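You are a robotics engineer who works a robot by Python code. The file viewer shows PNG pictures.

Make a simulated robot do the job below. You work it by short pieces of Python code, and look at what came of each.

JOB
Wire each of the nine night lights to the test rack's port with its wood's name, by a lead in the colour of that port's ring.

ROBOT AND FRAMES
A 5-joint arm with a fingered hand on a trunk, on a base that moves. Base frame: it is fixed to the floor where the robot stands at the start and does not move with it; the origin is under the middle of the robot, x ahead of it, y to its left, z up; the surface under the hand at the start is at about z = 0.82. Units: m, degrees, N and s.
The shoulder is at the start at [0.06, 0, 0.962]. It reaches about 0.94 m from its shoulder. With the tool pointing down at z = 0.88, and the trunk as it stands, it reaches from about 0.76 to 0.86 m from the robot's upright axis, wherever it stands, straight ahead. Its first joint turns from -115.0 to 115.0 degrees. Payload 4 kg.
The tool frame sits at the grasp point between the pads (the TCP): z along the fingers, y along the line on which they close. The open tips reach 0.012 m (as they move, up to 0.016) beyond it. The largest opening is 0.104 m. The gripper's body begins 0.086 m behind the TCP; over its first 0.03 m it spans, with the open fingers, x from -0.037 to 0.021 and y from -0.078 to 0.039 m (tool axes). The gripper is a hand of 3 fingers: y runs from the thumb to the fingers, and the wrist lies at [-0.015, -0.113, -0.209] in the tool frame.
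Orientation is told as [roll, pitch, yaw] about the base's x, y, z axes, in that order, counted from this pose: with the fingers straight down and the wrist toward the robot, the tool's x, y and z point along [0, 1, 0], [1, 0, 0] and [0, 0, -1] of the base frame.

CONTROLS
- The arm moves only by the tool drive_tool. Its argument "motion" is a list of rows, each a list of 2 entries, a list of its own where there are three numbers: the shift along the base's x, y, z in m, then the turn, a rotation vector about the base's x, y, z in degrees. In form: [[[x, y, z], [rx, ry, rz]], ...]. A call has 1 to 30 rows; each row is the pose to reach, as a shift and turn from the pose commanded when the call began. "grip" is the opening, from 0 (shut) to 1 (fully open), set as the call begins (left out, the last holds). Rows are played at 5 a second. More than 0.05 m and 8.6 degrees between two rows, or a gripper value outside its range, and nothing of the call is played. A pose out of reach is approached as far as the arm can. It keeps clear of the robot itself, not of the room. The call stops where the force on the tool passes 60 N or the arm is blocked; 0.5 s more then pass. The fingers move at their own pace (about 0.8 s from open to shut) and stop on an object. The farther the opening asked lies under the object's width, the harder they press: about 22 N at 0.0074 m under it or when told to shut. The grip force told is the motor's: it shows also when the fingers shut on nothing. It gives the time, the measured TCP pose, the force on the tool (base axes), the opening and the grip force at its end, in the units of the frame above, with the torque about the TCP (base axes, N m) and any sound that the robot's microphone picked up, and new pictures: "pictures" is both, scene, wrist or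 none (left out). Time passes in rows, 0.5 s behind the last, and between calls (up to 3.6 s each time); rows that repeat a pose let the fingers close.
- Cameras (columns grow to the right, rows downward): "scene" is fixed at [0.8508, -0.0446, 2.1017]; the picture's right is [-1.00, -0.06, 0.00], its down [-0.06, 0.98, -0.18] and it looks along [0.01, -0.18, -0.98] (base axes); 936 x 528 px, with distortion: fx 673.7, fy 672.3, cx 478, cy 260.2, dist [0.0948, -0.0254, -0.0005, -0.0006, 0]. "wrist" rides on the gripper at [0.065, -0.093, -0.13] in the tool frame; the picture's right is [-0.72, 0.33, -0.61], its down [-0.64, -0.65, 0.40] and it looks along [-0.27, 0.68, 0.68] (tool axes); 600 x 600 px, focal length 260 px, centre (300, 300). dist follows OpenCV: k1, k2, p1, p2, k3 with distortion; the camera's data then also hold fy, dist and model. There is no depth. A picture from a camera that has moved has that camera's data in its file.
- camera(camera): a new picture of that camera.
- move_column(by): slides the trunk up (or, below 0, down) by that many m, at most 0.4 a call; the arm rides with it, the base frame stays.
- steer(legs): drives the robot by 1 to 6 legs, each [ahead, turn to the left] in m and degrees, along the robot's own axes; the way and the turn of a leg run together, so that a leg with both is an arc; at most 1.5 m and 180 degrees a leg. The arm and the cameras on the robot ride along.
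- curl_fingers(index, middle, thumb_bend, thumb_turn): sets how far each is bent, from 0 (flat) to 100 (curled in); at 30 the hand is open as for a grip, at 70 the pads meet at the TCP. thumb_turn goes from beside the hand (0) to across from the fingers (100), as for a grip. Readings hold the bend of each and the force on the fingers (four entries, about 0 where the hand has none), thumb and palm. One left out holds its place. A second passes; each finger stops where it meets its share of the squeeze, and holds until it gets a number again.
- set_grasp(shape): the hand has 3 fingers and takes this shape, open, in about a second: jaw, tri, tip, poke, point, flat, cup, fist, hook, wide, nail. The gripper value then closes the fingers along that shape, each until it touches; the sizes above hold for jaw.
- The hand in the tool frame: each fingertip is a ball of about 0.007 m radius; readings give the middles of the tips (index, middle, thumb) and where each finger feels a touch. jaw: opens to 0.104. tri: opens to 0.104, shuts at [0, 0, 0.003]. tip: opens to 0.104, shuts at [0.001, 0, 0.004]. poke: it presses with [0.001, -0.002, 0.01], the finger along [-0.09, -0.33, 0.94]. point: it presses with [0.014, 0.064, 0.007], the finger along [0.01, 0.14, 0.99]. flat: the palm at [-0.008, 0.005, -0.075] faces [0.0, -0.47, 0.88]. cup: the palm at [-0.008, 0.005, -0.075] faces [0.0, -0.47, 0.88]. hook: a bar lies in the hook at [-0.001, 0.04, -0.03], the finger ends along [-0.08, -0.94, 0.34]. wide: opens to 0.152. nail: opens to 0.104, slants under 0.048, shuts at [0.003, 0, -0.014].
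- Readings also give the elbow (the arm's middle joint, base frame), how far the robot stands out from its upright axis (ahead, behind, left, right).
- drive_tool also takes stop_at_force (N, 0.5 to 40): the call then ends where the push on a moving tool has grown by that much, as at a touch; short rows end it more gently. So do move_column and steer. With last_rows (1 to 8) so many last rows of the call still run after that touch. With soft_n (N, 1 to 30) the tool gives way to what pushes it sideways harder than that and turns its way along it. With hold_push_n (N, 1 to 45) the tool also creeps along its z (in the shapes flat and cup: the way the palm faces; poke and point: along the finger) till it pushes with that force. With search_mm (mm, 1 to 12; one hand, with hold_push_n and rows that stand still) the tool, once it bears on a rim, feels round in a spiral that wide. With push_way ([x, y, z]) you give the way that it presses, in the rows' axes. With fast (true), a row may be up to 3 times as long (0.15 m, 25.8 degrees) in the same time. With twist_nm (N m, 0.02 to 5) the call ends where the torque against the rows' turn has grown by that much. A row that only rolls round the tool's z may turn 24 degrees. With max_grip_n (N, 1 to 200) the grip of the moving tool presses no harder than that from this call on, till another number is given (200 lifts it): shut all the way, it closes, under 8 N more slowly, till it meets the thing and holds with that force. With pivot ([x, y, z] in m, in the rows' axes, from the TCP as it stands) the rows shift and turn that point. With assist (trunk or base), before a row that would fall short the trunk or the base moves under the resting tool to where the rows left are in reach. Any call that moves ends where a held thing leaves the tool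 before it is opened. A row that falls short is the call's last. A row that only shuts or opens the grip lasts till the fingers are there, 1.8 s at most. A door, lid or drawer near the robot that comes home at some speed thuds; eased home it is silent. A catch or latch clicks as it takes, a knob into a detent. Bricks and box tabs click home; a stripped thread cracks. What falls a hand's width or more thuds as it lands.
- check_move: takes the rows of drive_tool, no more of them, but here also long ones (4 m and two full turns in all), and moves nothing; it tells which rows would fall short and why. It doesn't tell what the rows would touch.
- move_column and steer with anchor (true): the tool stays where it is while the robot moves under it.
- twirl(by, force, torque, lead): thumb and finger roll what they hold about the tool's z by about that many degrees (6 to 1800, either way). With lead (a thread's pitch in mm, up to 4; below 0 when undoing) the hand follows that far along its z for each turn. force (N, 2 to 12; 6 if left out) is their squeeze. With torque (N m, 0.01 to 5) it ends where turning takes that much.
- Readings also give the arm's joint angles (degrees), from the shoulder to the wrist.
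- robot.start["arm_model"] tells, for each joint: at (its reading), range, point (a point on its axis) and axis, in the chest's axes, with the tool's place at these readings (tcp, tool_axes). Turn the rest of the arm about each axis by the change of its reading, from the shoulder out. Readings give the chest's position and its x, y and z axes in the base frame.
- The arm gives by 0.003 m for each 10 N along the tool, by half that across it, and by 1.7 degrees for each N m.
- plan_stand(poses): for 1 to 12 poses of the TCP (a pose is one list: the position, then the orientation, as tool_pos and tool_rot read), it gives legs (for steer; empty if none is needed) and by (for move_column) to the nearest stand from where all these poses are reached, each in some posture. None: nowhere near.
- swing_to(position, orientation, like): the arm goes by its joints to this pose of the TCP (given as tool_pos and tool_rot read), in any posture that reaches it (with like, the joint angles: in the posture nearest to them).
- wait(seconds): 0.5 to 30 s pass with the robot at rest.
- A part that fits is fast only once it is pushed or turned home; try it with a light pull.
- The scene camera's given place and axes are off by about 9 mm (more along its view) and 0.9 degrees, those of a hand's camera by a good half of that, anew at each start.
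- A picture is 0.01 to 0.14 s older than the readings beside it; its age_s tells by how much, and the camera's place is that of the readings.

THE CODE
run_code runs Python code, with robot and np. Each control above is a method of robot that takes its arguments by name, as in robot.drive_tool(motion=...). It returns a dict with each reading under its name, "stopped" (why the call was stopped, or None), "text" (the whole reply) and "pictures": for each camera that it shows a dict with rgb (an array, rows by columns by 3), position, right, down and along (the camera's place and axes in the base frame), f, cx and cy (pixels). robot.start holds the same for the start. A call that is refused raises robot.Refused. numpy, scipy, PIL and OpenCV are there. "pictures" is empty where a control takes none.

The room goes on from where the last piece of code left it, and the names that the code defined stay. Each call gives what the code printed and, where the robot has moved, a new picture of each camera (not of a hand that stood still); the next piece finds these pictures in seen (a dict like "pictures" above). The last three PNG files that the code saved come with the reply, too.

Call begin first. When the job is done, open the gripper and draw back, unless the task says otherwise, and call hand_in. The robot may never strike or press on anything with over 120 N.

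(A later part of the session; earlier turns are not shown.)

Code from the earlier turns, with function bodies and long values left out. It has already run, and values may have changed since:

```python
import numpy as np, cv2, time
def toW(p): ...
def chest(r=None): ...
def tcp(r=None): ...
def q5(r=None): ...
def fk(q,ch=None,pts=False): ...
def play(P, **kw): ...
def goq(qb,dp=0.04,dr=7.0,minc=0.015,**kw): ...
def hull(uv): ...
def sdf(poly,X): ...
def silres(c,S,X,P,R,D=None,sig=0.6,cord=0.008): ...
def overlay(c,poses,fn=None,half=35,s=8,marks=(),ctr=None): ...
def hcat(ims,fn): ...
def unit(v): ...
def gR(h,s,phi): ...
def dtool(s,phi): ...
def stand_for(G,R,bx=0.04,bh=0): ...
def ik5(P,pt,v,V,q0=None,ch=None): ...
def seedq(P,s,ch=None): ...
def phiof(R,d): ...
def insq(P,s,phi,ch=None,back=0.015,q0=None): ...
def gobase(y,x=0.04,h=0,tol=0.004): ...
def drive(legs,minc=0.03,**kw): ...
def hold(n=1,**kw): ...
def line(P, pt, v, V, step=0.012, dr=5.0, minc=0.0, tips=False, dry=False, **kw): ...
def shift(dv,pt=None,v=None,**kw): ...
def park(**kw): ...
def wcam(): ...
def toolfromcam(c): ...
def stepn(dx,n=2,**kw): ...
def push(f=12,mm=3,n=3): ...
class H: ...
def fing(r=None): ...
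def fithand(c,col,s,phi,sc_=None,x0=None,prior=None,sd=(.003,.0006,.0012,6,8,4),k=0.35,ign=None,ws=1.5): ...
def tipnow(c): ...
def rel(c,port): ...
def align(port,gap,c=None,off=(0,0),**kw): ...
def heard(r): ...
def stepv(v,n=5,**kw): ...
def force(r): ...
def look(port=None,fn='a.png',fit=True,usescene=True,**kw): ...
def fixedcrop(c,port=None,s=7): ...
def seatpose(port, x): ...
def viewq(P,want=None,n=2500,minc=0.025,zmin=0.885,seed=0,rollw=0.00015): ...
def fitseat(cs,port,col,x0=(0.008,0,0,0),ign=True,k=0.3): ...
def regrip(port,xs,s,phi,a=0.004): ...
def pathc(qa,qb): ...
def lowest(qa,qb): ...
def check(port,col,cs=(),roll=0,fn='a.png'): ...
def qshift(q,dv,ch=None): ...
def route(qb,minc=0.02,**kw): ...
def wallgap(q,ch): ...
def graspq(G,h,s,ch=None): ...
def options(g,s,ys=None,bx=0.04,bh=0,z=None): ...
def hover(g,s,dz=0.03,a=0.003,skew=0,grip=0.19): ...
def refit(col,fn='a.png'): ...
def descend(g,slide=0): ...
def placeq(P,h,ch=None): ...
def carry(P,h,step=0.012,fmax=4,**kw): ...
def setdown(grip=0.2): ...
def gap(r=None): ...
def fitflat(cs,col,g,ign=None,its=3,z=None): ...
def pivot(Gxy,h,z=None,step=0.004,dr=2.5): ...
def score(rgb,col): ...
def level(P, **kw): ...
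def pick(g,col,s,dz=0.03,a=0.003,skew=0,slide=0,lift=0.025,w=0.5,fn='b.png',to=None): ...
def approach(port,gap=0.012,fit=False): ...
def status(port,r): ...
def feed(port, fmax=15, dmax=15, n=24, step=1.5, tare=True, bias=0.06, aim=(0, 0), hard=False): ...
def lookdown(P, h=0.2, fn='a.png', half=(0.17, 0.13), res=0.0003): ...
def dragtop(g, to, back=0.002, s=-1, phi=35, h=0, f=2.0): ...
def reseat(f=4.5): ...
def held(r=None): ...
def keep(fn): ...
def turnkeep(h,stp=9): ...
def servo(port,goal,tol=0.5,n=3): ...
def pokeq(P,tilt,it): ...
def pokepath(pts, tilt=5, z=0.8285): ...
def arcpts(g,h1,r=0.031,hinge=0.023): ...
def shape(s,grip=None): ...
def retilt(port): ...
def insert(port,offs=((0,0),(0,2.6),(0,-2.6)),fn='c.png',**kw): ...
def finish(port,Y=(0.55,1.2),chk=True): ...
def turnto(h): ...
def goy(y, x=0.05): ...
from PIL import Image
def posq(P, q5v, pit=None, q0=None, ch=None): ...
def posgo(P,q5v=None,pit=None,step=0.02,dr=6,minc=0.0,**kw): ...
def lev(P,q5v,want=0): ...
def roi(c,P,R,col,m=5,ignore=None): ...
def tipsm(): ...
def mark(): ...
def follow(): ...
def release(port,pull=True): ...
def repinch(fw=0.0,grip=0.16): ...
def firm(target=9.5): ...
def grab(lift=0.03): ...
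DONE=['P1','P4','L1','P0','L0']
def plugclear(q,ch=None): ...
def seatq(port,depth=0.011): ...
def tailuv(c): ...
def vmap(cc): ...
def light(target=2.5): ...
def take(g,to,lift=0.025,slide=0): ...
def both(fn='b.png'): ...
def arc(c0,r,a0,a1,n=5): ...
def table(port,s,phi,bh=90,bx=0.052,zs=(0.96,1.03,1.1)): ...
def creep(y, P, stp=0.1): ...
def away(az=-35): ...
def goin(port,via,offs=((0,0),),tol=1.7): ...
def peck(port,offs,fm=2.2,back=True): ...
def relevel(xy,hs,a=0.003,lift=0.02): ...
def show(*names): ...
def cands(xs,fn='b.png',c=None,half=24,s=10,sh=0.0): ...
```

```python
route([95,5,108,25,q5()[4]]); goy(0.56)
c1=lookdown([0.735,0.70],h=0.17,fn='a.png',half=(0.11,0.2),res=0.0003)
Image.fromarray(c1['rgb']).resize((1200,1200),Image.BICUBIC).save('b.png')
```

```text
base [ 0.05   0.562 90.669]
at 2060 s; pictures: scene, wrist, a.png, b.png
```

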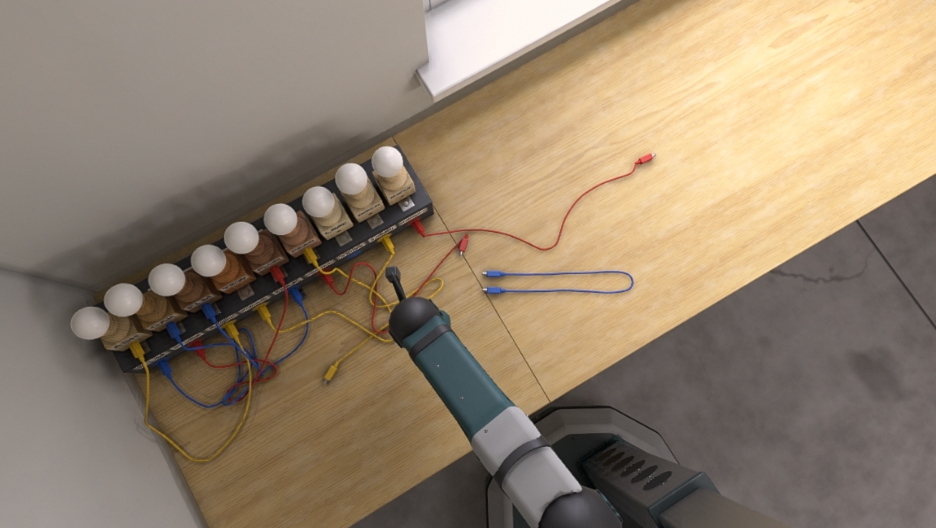

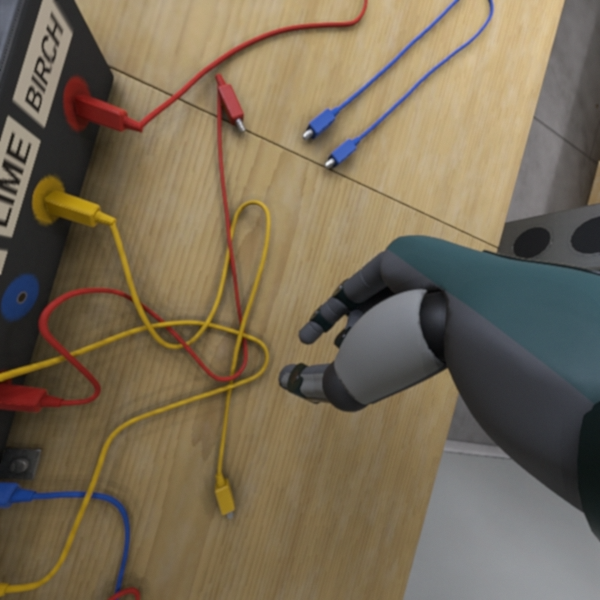

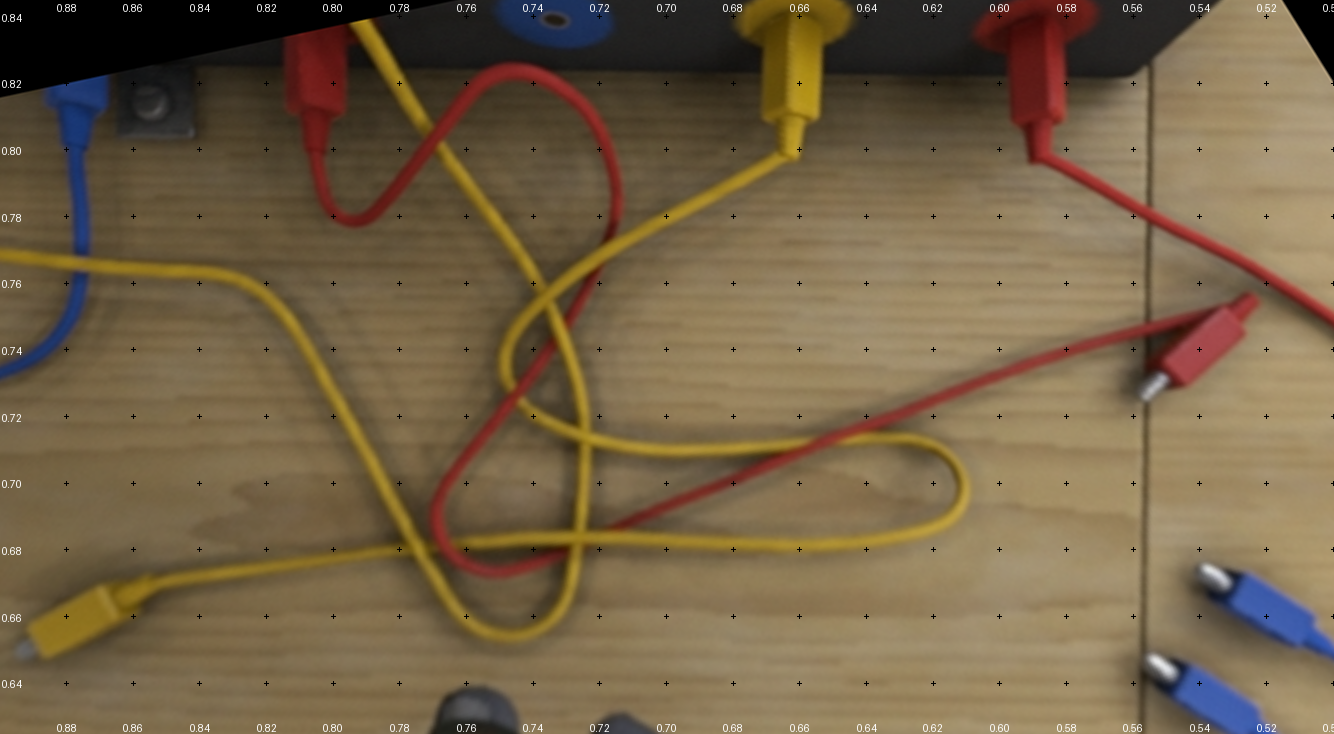

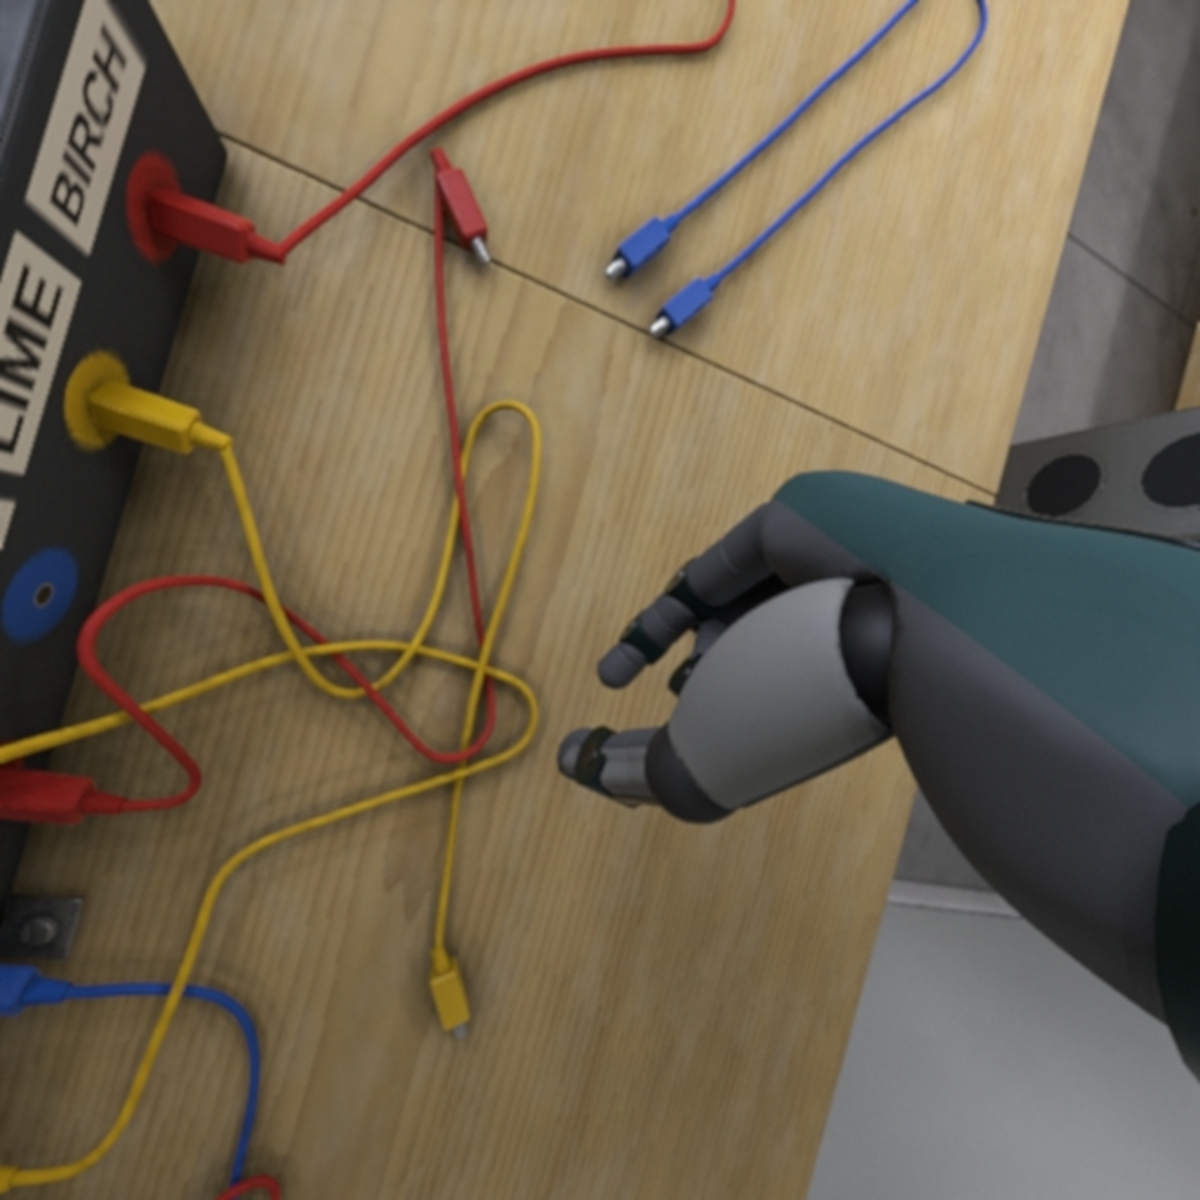

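```python
route([85,20,110,10,0]); shape('point')
pokepath([(0.738,0.702),(0.728,0.755),(0.705,0.795),(0.68,0.815)],tilt=6)
route([112,5,108,25,0]); L=survey('a.png',Y=(0.4,1.0),res=0.0005)
```

```text
down [1.1 0.1 1.3] 0.7 None
end 0.1 [ 8.  -9.4  1.9]
0 r 0.7317 0.5805 -151 0.82 | 1 r 0.8153 0.7970 4 0.77 | 2 r 0.8200 0.5996 8 0.67 | 3 y 0.6791 0.9354 54 0.79 | 4 y 0.8191 0.9257 -1 0.75 | 5 y 0.8179 0.6641 -12 0.72 | 6 y 0.8233 0.9901 -0 0.65 | 7 b 0.6364 0.5381 57 0.9 | 8 b 0.6635 0.5219 58 0.89 |
at 2083 s; pictures: scene, wrist, a.png
```

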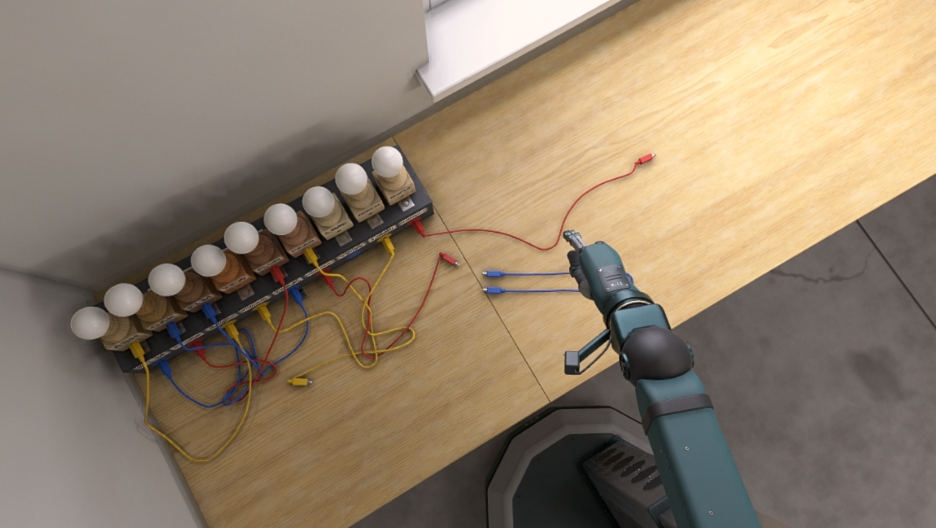

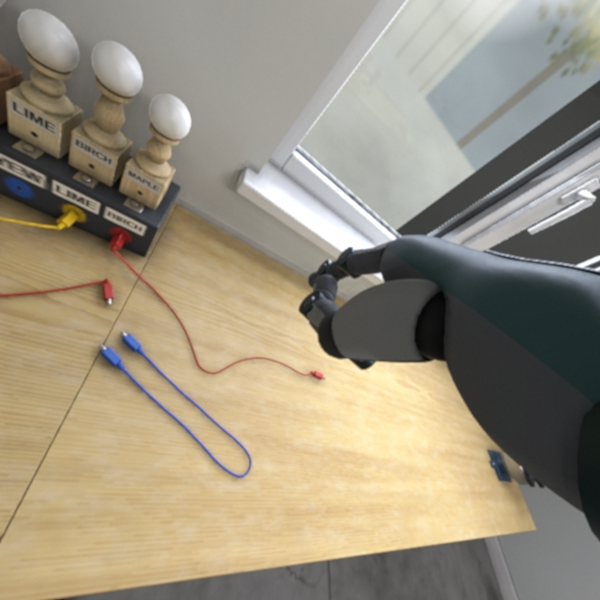

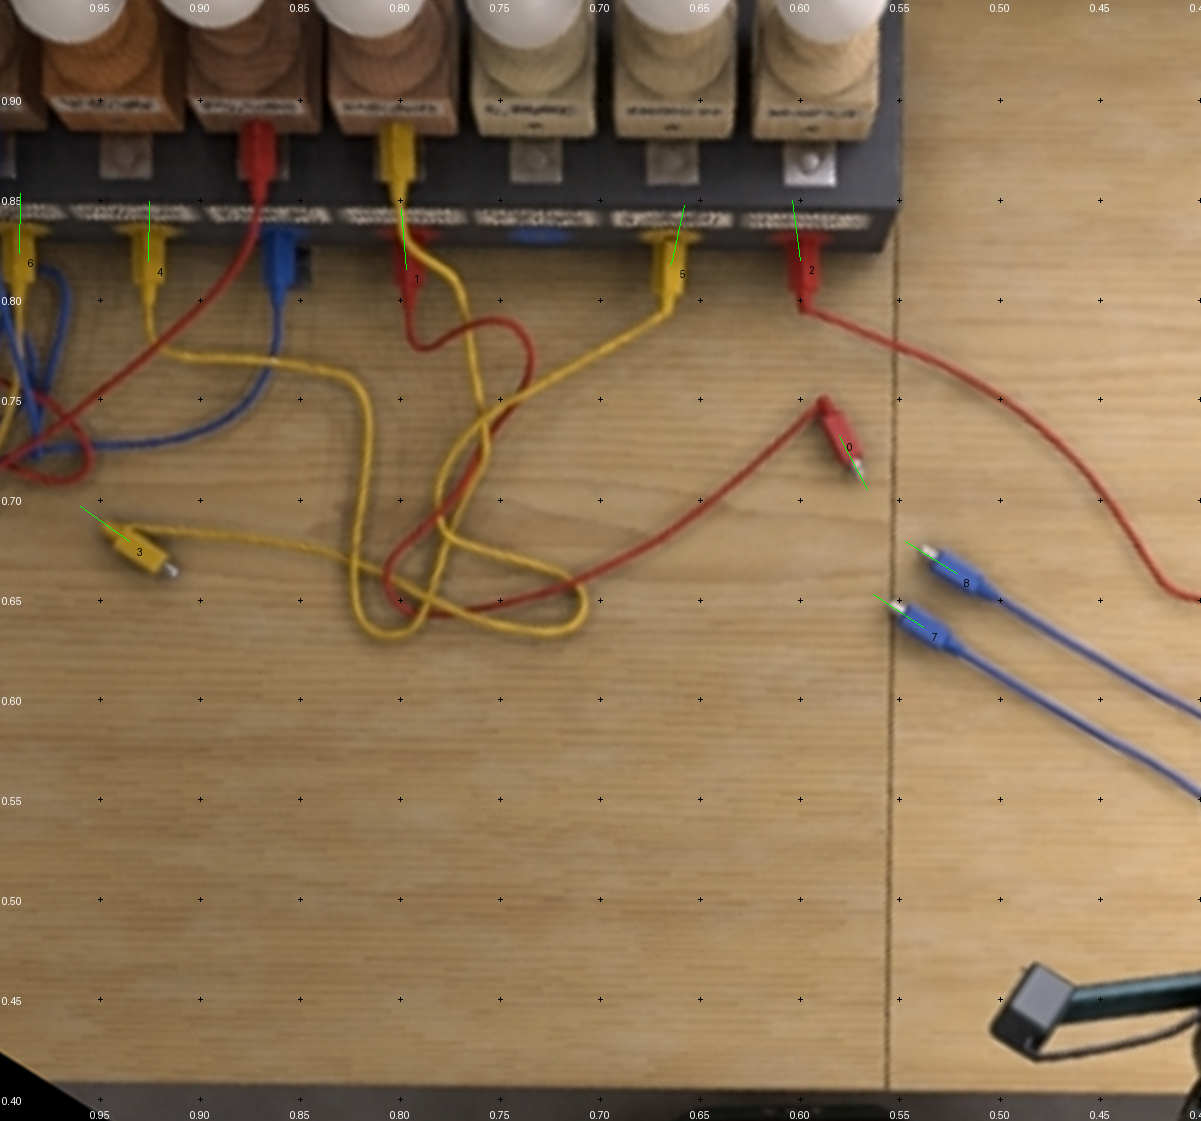

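```python
shape('tip',0.19)
def seatimg(port,c,roll=None,half=45,s=4,dep=0.0095):
    x=np.array([dep,roll or 0,0,0]); return overlay(c,[seatpose(port,x)] if roll is not None else [],half=half,s=s,ctr=seatpose(port,x)[0])
show('viewq','fitseat','seatpose','overlay')
c1=lookdown([0.80,0.74],h=0.17,fn='a.png',half=(0.06,0.16),res=0.0003)
Image.fromarray(c1['rgb']).resize((1200,1200),Image.BICUBIC).save('b.png')
```

```text
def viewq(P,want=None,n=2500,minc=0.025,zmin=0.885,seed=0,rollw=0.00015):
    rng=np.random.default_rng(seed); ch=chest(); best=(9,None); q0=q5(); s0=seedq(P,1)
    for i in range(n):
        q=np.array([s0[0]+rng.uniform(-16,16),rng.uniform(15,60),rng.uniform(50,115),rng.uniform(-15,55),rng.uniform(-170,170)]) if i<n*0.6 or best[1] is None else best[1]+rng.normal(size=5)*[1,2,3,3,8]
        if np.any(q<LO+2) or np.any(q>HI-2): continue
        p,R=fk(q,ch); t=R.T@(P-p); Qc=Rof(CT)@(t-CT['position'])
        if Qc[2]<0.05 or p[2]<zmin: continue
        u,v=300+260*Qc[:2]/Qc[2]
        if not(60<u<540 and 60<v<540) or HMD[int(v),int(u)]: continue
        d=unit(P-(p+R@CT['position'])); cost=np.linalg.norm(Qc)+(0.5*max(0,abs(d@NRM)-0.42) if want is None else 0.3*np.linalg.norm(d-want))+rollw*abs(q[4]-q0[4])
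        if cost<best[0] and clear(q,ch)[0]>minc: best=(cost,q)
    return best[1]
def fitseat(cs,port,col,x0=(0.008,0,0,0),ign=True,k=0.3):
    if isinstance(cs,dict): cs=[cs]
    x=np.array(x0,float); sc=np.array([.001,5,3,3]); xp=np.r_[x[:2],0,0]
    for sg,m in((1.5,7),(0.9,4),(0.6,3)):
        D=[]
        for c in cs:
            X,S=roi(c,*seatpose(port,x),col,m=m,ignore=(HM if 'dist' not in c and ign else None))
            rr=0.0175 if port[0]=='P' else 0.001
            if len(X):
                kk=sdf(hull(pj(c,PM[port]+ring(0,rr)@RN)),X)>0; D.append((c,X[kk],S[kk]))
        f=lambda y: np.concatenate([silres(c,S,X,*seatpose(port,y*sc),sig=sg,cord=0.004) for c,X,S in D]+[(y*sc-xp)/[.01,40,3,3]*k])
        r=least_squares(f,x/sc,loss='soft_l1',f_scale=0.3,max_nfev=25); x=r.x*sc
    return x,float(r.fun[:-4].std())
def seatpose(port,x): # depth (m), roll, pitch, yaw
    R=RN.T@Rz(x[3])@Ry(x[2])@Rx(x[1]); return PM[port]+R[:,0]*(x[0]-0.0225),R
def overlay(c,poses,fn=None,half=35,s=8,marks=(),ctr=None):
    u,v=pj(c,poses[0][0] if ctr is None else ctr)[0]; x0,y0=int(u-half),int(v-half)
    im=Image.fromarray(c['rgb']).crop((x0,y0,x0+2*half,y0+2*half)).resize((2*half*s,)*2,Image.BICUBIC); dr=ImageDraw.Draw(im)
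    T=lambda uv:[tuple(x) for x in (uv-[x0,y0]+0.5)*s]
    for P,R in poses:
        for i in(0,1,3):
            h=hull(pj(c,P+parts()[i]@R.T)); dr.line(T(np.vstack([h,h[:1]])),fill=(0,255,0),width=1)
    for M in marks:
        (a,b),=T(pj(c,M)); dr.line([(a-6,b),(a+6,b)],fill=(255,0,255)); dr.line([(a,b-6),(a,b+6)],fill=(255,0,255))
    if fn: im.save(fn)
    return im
at 2089 s; pictures: scene, wrist, a.png, b.png
```

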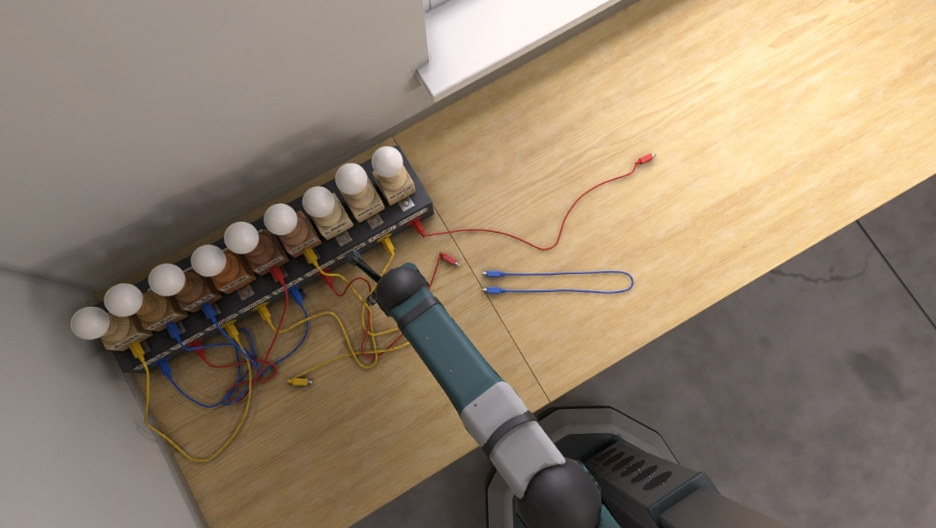

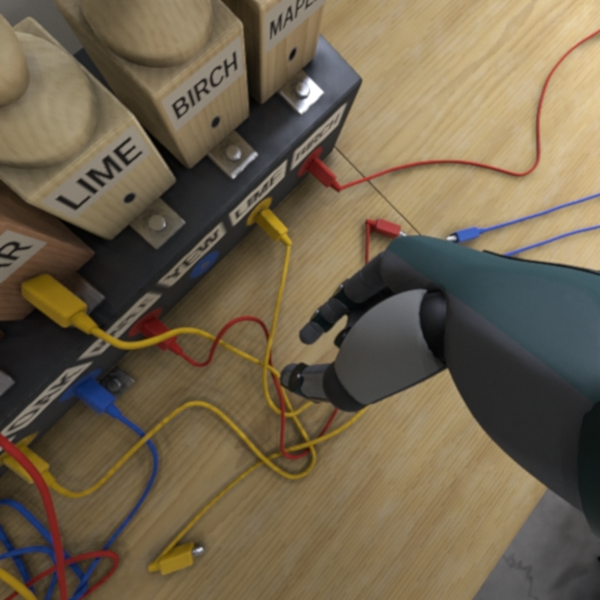

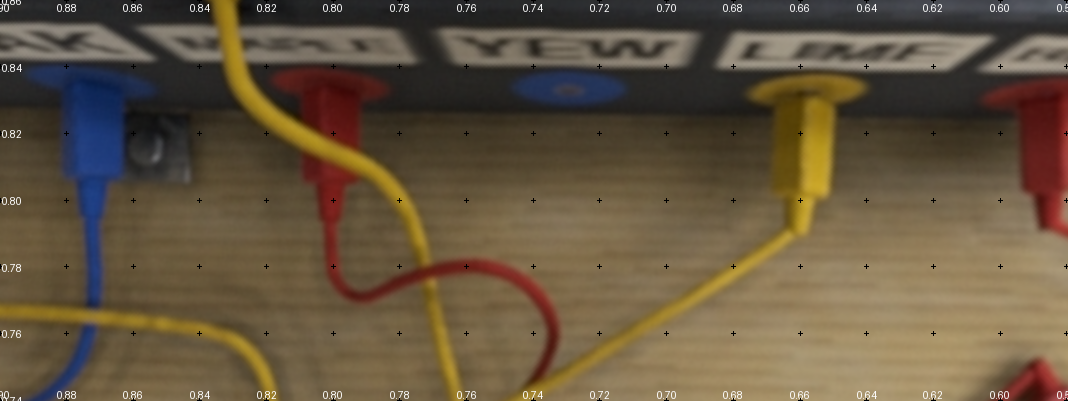

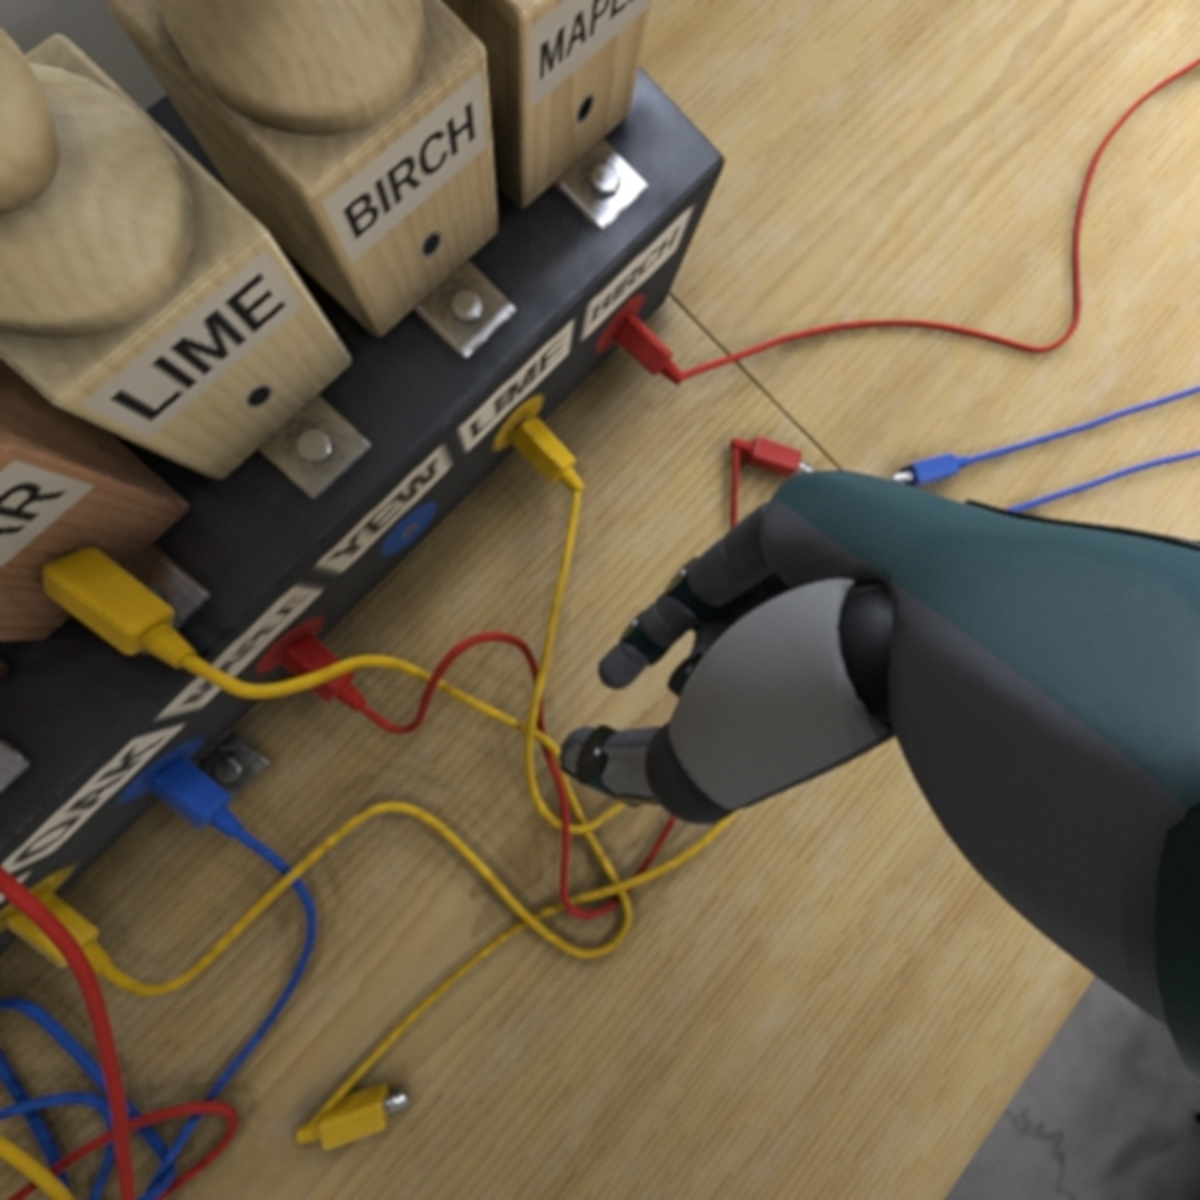

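```python
show('reseat','regrip')
ims=[]
for port,col,ro in(('P8','r',-33),('P7','y',30),('P5','r',30),('L5','y',-30)):
    xs=[fitseat([c1],port,col,(0.009,r0,0,0)) for r0 in(-35,0,35)]; x,e=min(xs,key=lambda t:t[1])
    print(port,(x*[1000,1,1,1]).round(1),round(e,3))
    ims.append(overlay(c1,[seatpose(port,[0.0095,x[1],0,0])],half=28 if port[0]=='P' else 56,s=8 if port[0]=='P' else 4))
hcat(ims,'a.png')
```

```text
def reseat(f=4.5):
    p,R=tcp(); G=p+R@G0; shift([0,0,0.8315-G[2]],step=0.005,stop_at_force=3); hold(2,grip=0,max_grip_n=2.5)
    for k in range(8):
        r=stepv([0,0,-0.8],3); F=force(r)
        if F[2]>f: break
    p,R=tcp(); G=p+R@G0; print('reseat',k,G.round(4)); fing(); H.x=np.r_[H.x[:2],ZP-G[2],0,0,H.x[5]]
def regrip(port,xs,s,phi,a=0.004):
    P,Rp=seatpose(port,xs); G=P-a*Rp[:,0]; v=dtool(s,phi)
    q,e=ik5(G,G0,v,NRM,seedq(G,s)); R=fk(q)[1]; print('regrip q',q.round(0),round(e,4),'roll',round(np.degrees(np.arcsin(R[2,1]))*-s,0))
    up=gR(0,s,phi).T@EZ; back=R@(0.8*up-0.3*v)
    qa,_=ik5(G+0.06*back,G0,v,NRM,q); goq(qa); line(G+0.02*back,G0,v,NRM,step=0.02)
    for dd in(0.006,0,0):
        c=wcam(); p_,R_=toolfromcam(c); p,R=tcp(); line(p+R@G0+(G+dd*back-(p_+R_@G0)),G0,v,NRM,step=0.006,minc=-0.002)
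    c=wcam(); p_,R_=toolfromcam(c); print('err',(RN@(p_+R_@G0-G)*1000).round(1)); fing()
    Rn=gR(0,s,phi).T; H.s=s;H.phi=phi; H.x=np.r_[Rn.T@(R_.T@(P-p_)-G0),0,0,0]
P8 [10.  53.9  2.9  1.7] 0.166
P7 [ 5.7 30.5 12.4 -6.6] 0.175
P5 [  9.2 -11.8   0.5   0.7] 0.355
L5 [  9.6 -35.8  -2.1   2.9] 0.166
at 2089 s; pictures: a.png
```

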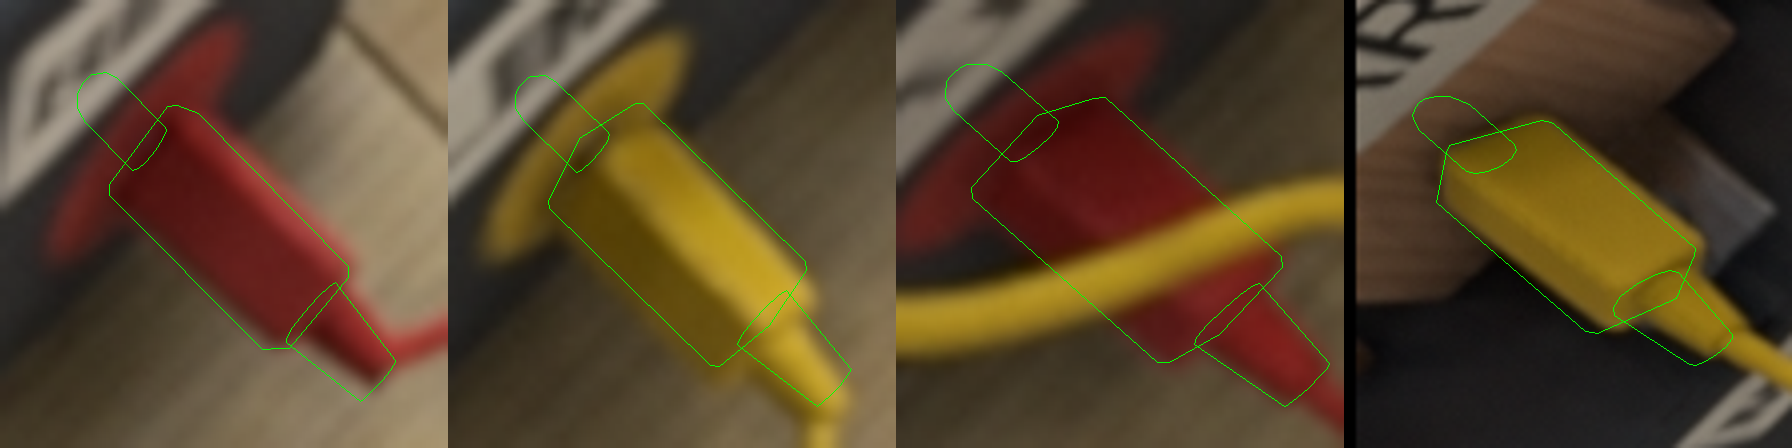

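```python
route([95,5,108,25,60]); goy(0.80)
xs=check('P7','y',[c1],30,fn='b.png')
regrip('P7',np.array([0.0068,xs[1],0,0]),1,45)
H.col='y'; look('P7',fit=False)
print(H.x)
```

```text
base [ 0.046  0.801 90.896]
P7 depth 6.3 roll 35 pitch 2.2 yaw -3.8 0.205
regrip q [108.  64.  64.  17. 101.] 0.0 roll 35.0
err [ 0.3 -0.1 -0.8]
  w 0.0188 g 0.0 ff 0.0 0.0 tips [-0.0006, 0.0165, 0.0041] [0.0006, -0.0183, 0.0037] touch None F [0.2 0.8 0.5]
tip [6.8 0.  0.1] yaw,pitch [0.  0.3] ['L6', 'L7', 'L8']
[0.0037 0.0005 0.0006 0.     0.     0.    ]
at 2101 s; pictures: scene, wrist, b.png, a.png
```

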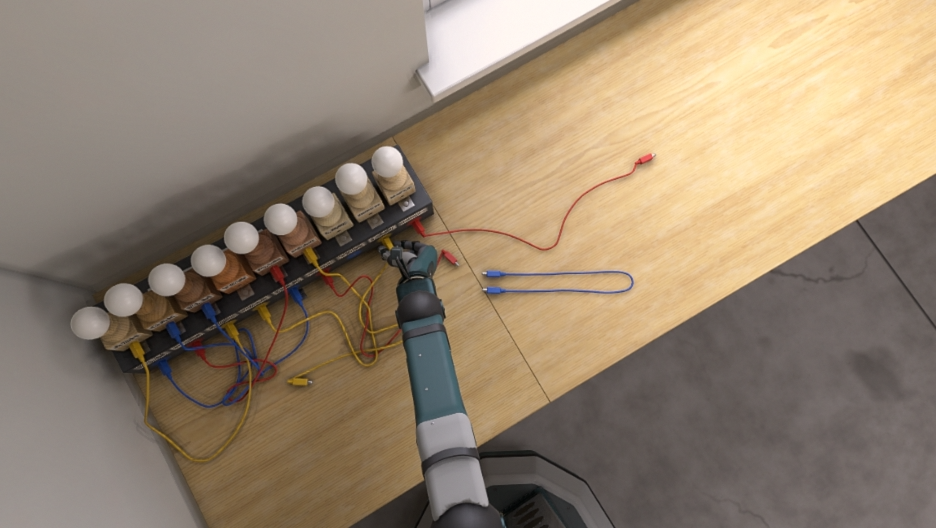

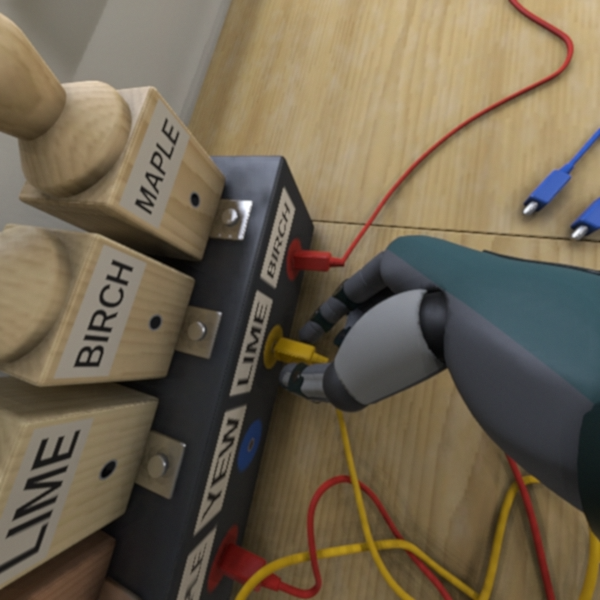

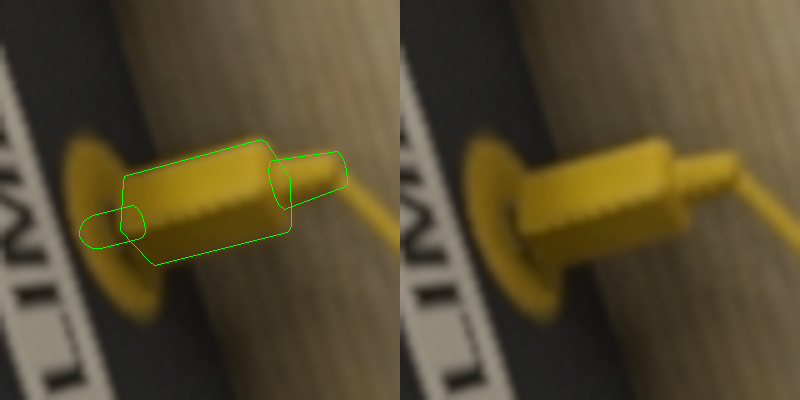

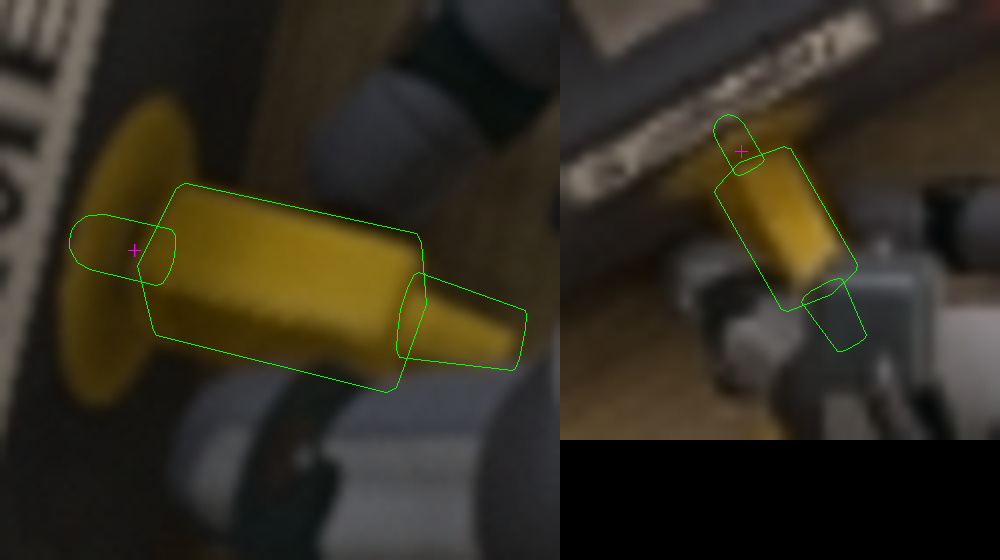

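```python
H.F0=force(hold(9))
hold(4,grip=0,max_grip_n=8); firm(9.5); fing()
H.x[1]=0
print(feed('P7',tare=False,step=1.2))
fixedcrop(wcam(),'P7',s=5).save('c.png')
```

```text
w 0.0082 g 12.1 ff 11.1 10.4 tips [0.0011, 0.0097, 0.0044] [0.0006, -0.0119, 0.0034] touch [[0.0008, 0.0057, 0.0046], None, [-0.0007, -0.0068, 0.0025]] F [ 0.8 -0.1  0. ]
6.5(-0.6,0.1) F-1.8(-1.2,-0.1) | 7.0(-0.1,-0.3) F-3.9(-1.6,-0.0) | 7.3(-0.2,-0.8) F-6.3(-1.1,0.0) | 7.9(-0.6,-0.6) F-7.3(-1.8,0.1) | 8.9(-0.1,0.1) F-7.6(-1.4,-0.1) | 8.9(-0.0,0.1) F-7.8(-1.4,-0.0) | 9.8(-0.0,-0.0) F-8.2(-1.7,-0.3) | 10.1(-0.5,0.0) F-9.8(-1.3,-0.6) | 10.8(-0.8,-0.1) F-12.8(-1.0,-0.8) | 11.1(-0.7,-0.2) F-16.1(-1.5,0.0)
  w 0.0069 g 22.1 ff 22.9 21.4 tips [0.0011, 0.0097, 0.0044] [-0.002, -0.0109, 0.0018] touch [[0.001, 0.0062, 0.0044], None, [-0.0013, -0.0065, 0.0021]] F [-16.1  -1.3   0. ]
False
at 2116 s; pictures: scene, wrist, c.png
```

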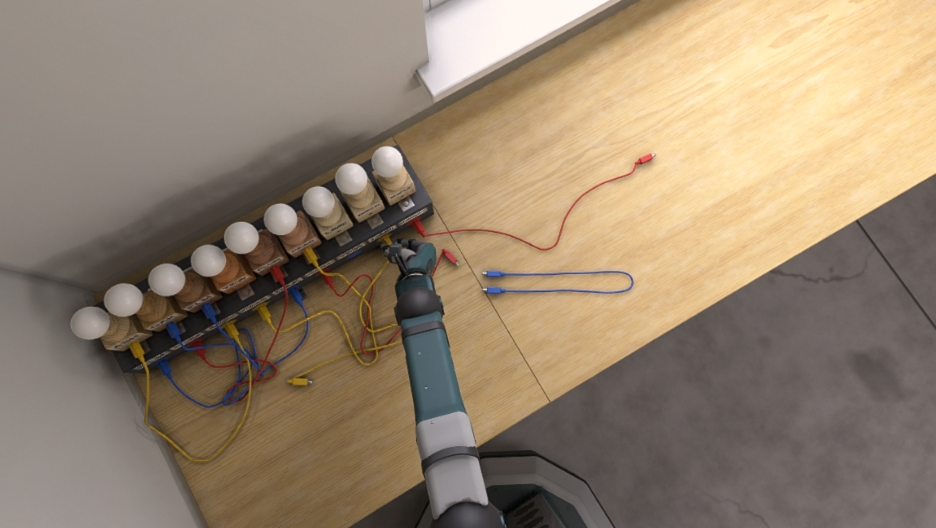

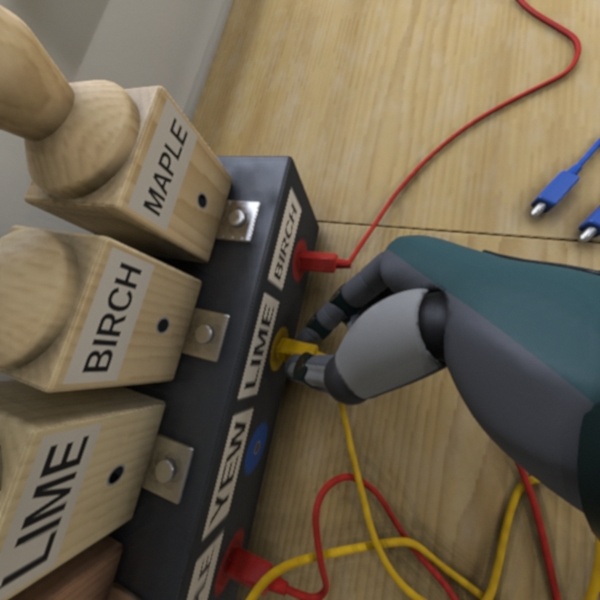

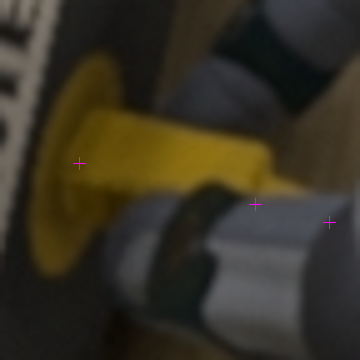

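```python
c1=release('P7'); xs=check('P7','y',[c1],35,fn='b.png')
c=wcam(); overlay(c,[seatpose('P7',[0.0095,35,0,0])],'a.png',half=40,s=8)
```

```text
light pull [ 3.3 -0.2 -0.5] {}
P7 depth -2.0 roll 43 pitch 31.3 yaw -1.0 0.173
at 2128 s; pictures: scene, wrist, b.png, a.png
```

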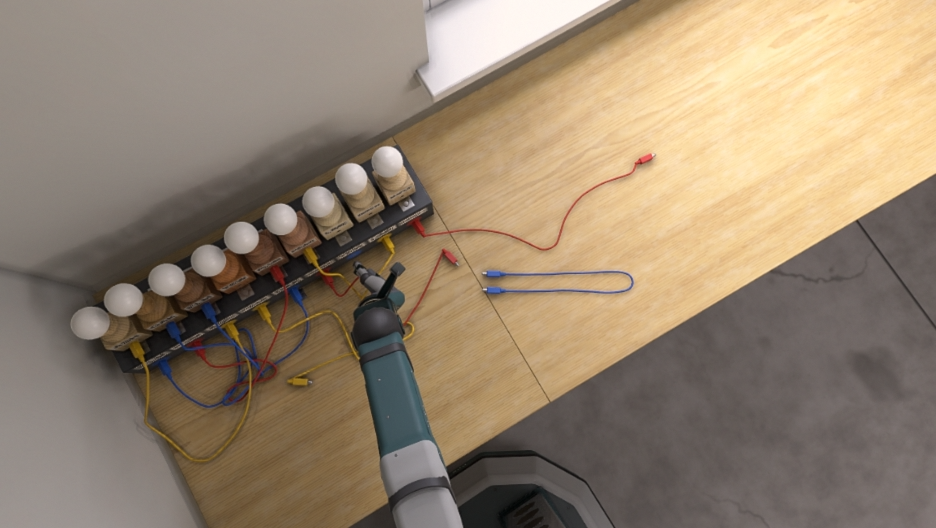

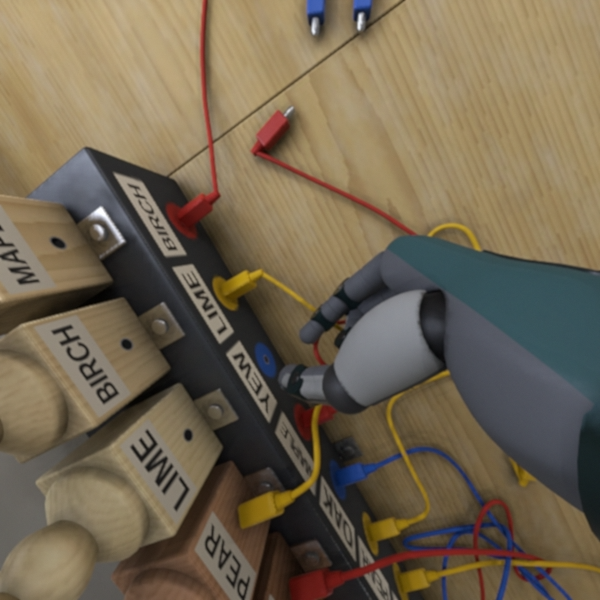

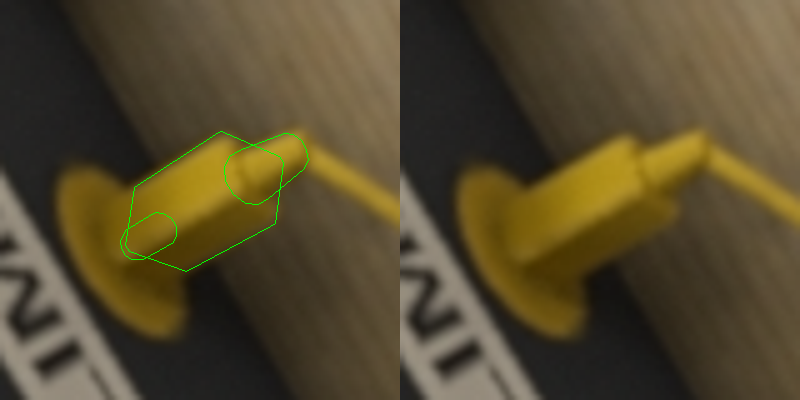

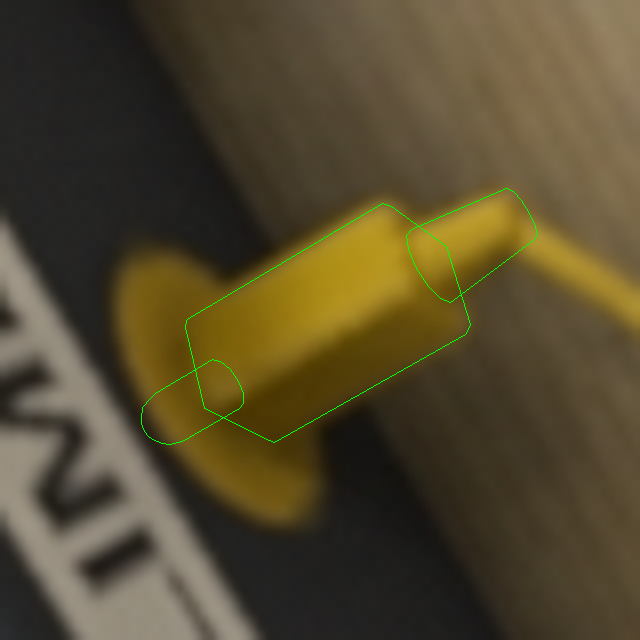

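```python
code_='''
def pokepath(pts,tilt=5,z=0.8285,fmax=2.5):
    # the stretched index comes down at pts[0] and slides over the bench along the rest; it stops if something holds it
    it=np.array([0.014,0.064,0.0005]); P=[np.r_[p,z] for p in pts]
    route(pokeq(P[0]+[0,0,0.06],tilt,it)); goq(pokeq(P[0]+[0,0,0.018],tilt,it),minc=-0.01,dp=0.015); hold(1)
    p,R=tcp(); r=shift(P[0]-(p+R@it),pt=it,step=0.004,stop_at_force=2.5,minc=-0.03); p,R=tcp(); print('down',((p+R@it-P[0])*1000).round(1),r['finger forces'][0],r['stopped'])
    qs=[q5()]; pf,Rf=fk(q5()); off=pf+Rf@it-(p+R@it)
    for a,b in zip(P[:-1],P[1:]):
        n=int(np.ceil(np.linalg.norm(b-a)/0.003)); qs+=[pokeq(a+(b-a)*k/n+off,tilt,it) for k in range(1,n+1)]
    r=play([fk(q) for q in qs],stop_at_force=fmax); print('end',r['finger forces'][0],toW(r['ft_force']).round(1),heard(r) or '')
    shift([0,0,0.05],pt=it,step=0.012,minc=-0.03)
def cands(xs,fn='b.png',c=None,half=22,s=10,sh=0.0):
    c=c or wcam(); p_,R_=toolfromcam(c); ims=[]
    P0_,R0_=inhand(xs[0],H.s,H.phi); ctr=p_+R_@(P0_+sh*R0_[:,0])
    ims.append(overlay(c,[],half=half,s=s,ctr=ctr))
    for x in xs:
        P1_,R1_=inhand(x,H.s,H.phi); ims.append(overlay(c,[(p_+R_@P1_,R_@R1_)],half=half,s=s,ctr=ctr))
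    hcat(ims,fn)
'''
open('/workdir/lib35.py','w').write(code_); exec(code_)
route([95,5,108,25,60])
g=np.array([0.6364,0.5381,57]); options(g,1,ys=[0.36,0.40,0.44,0.48],bx=0.05,bh=90,z=chest()[0][2] if isinstance(chest(),tuple) else 1.0975)
print(chest())
```

```text
0.36 (array([ 82.,  46., 116., -35.,  55.]), np.float64(40.3), (0.0133, 'bench', 10))
0.4 (array([ 86.,  44., 116., -29.,  49.]), np.float64(34.4), (0.0141, 'bench', 10))
0.44 (array([ 90.,  43., 115., -24.,  43.]), np.float64(29.5), (0.0148, 'bench', 10))
0.48 (array([ 94.,  43., 113., -20.,  38.]), np.float64(25.1), (0.0152, 'bench', 10))
(array([0.0451, 0.802 , 1.1003]), array([[-0.0156, -0.9999,  0.0001],
       [ 0.9999, -0.0156, -0.    ],
       [ 0.    ,  0.0001,  1.    ]]))
at 2131 s; pictures: scene, wrist
```

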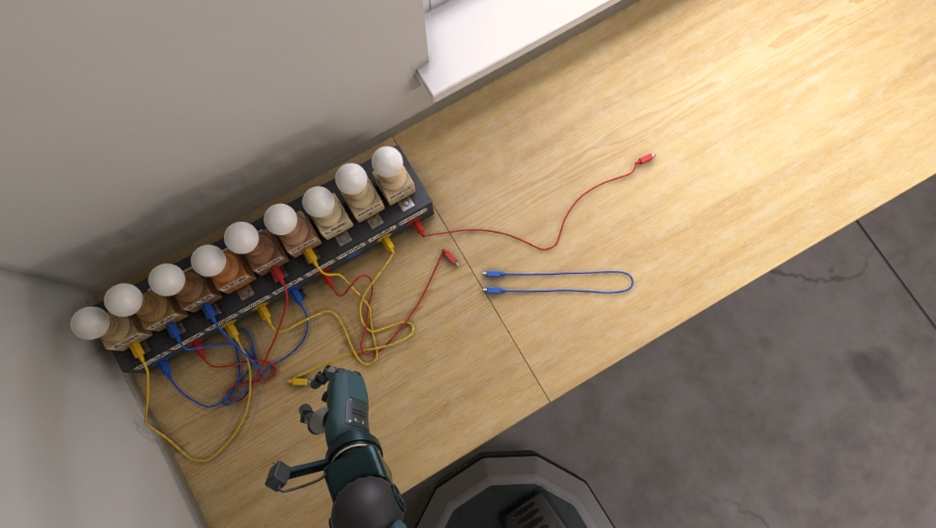

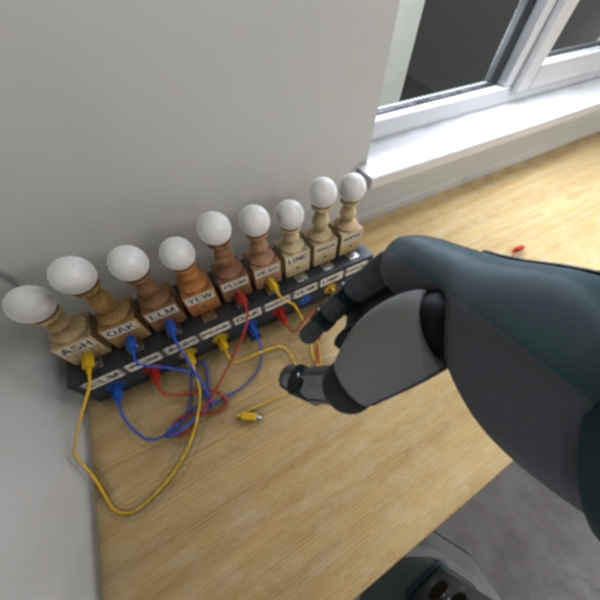

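```python
goy(0.345)
g=np.array([0.6364,0.5381,57]); hover(g,1,a=0.003,skew=0,grip=0.17); g=refit('b')
```

```text
base [ 0.053  0.343 90.526]
hover [ 82.  42. 119. -35.  57.] phi 42.9
refit [ 0.6364  0.5378 56.8786] d [ 0.  -0.3 -0.1] 0.0 4
at 2138 s; pictures: scene, wrist, a.png
```

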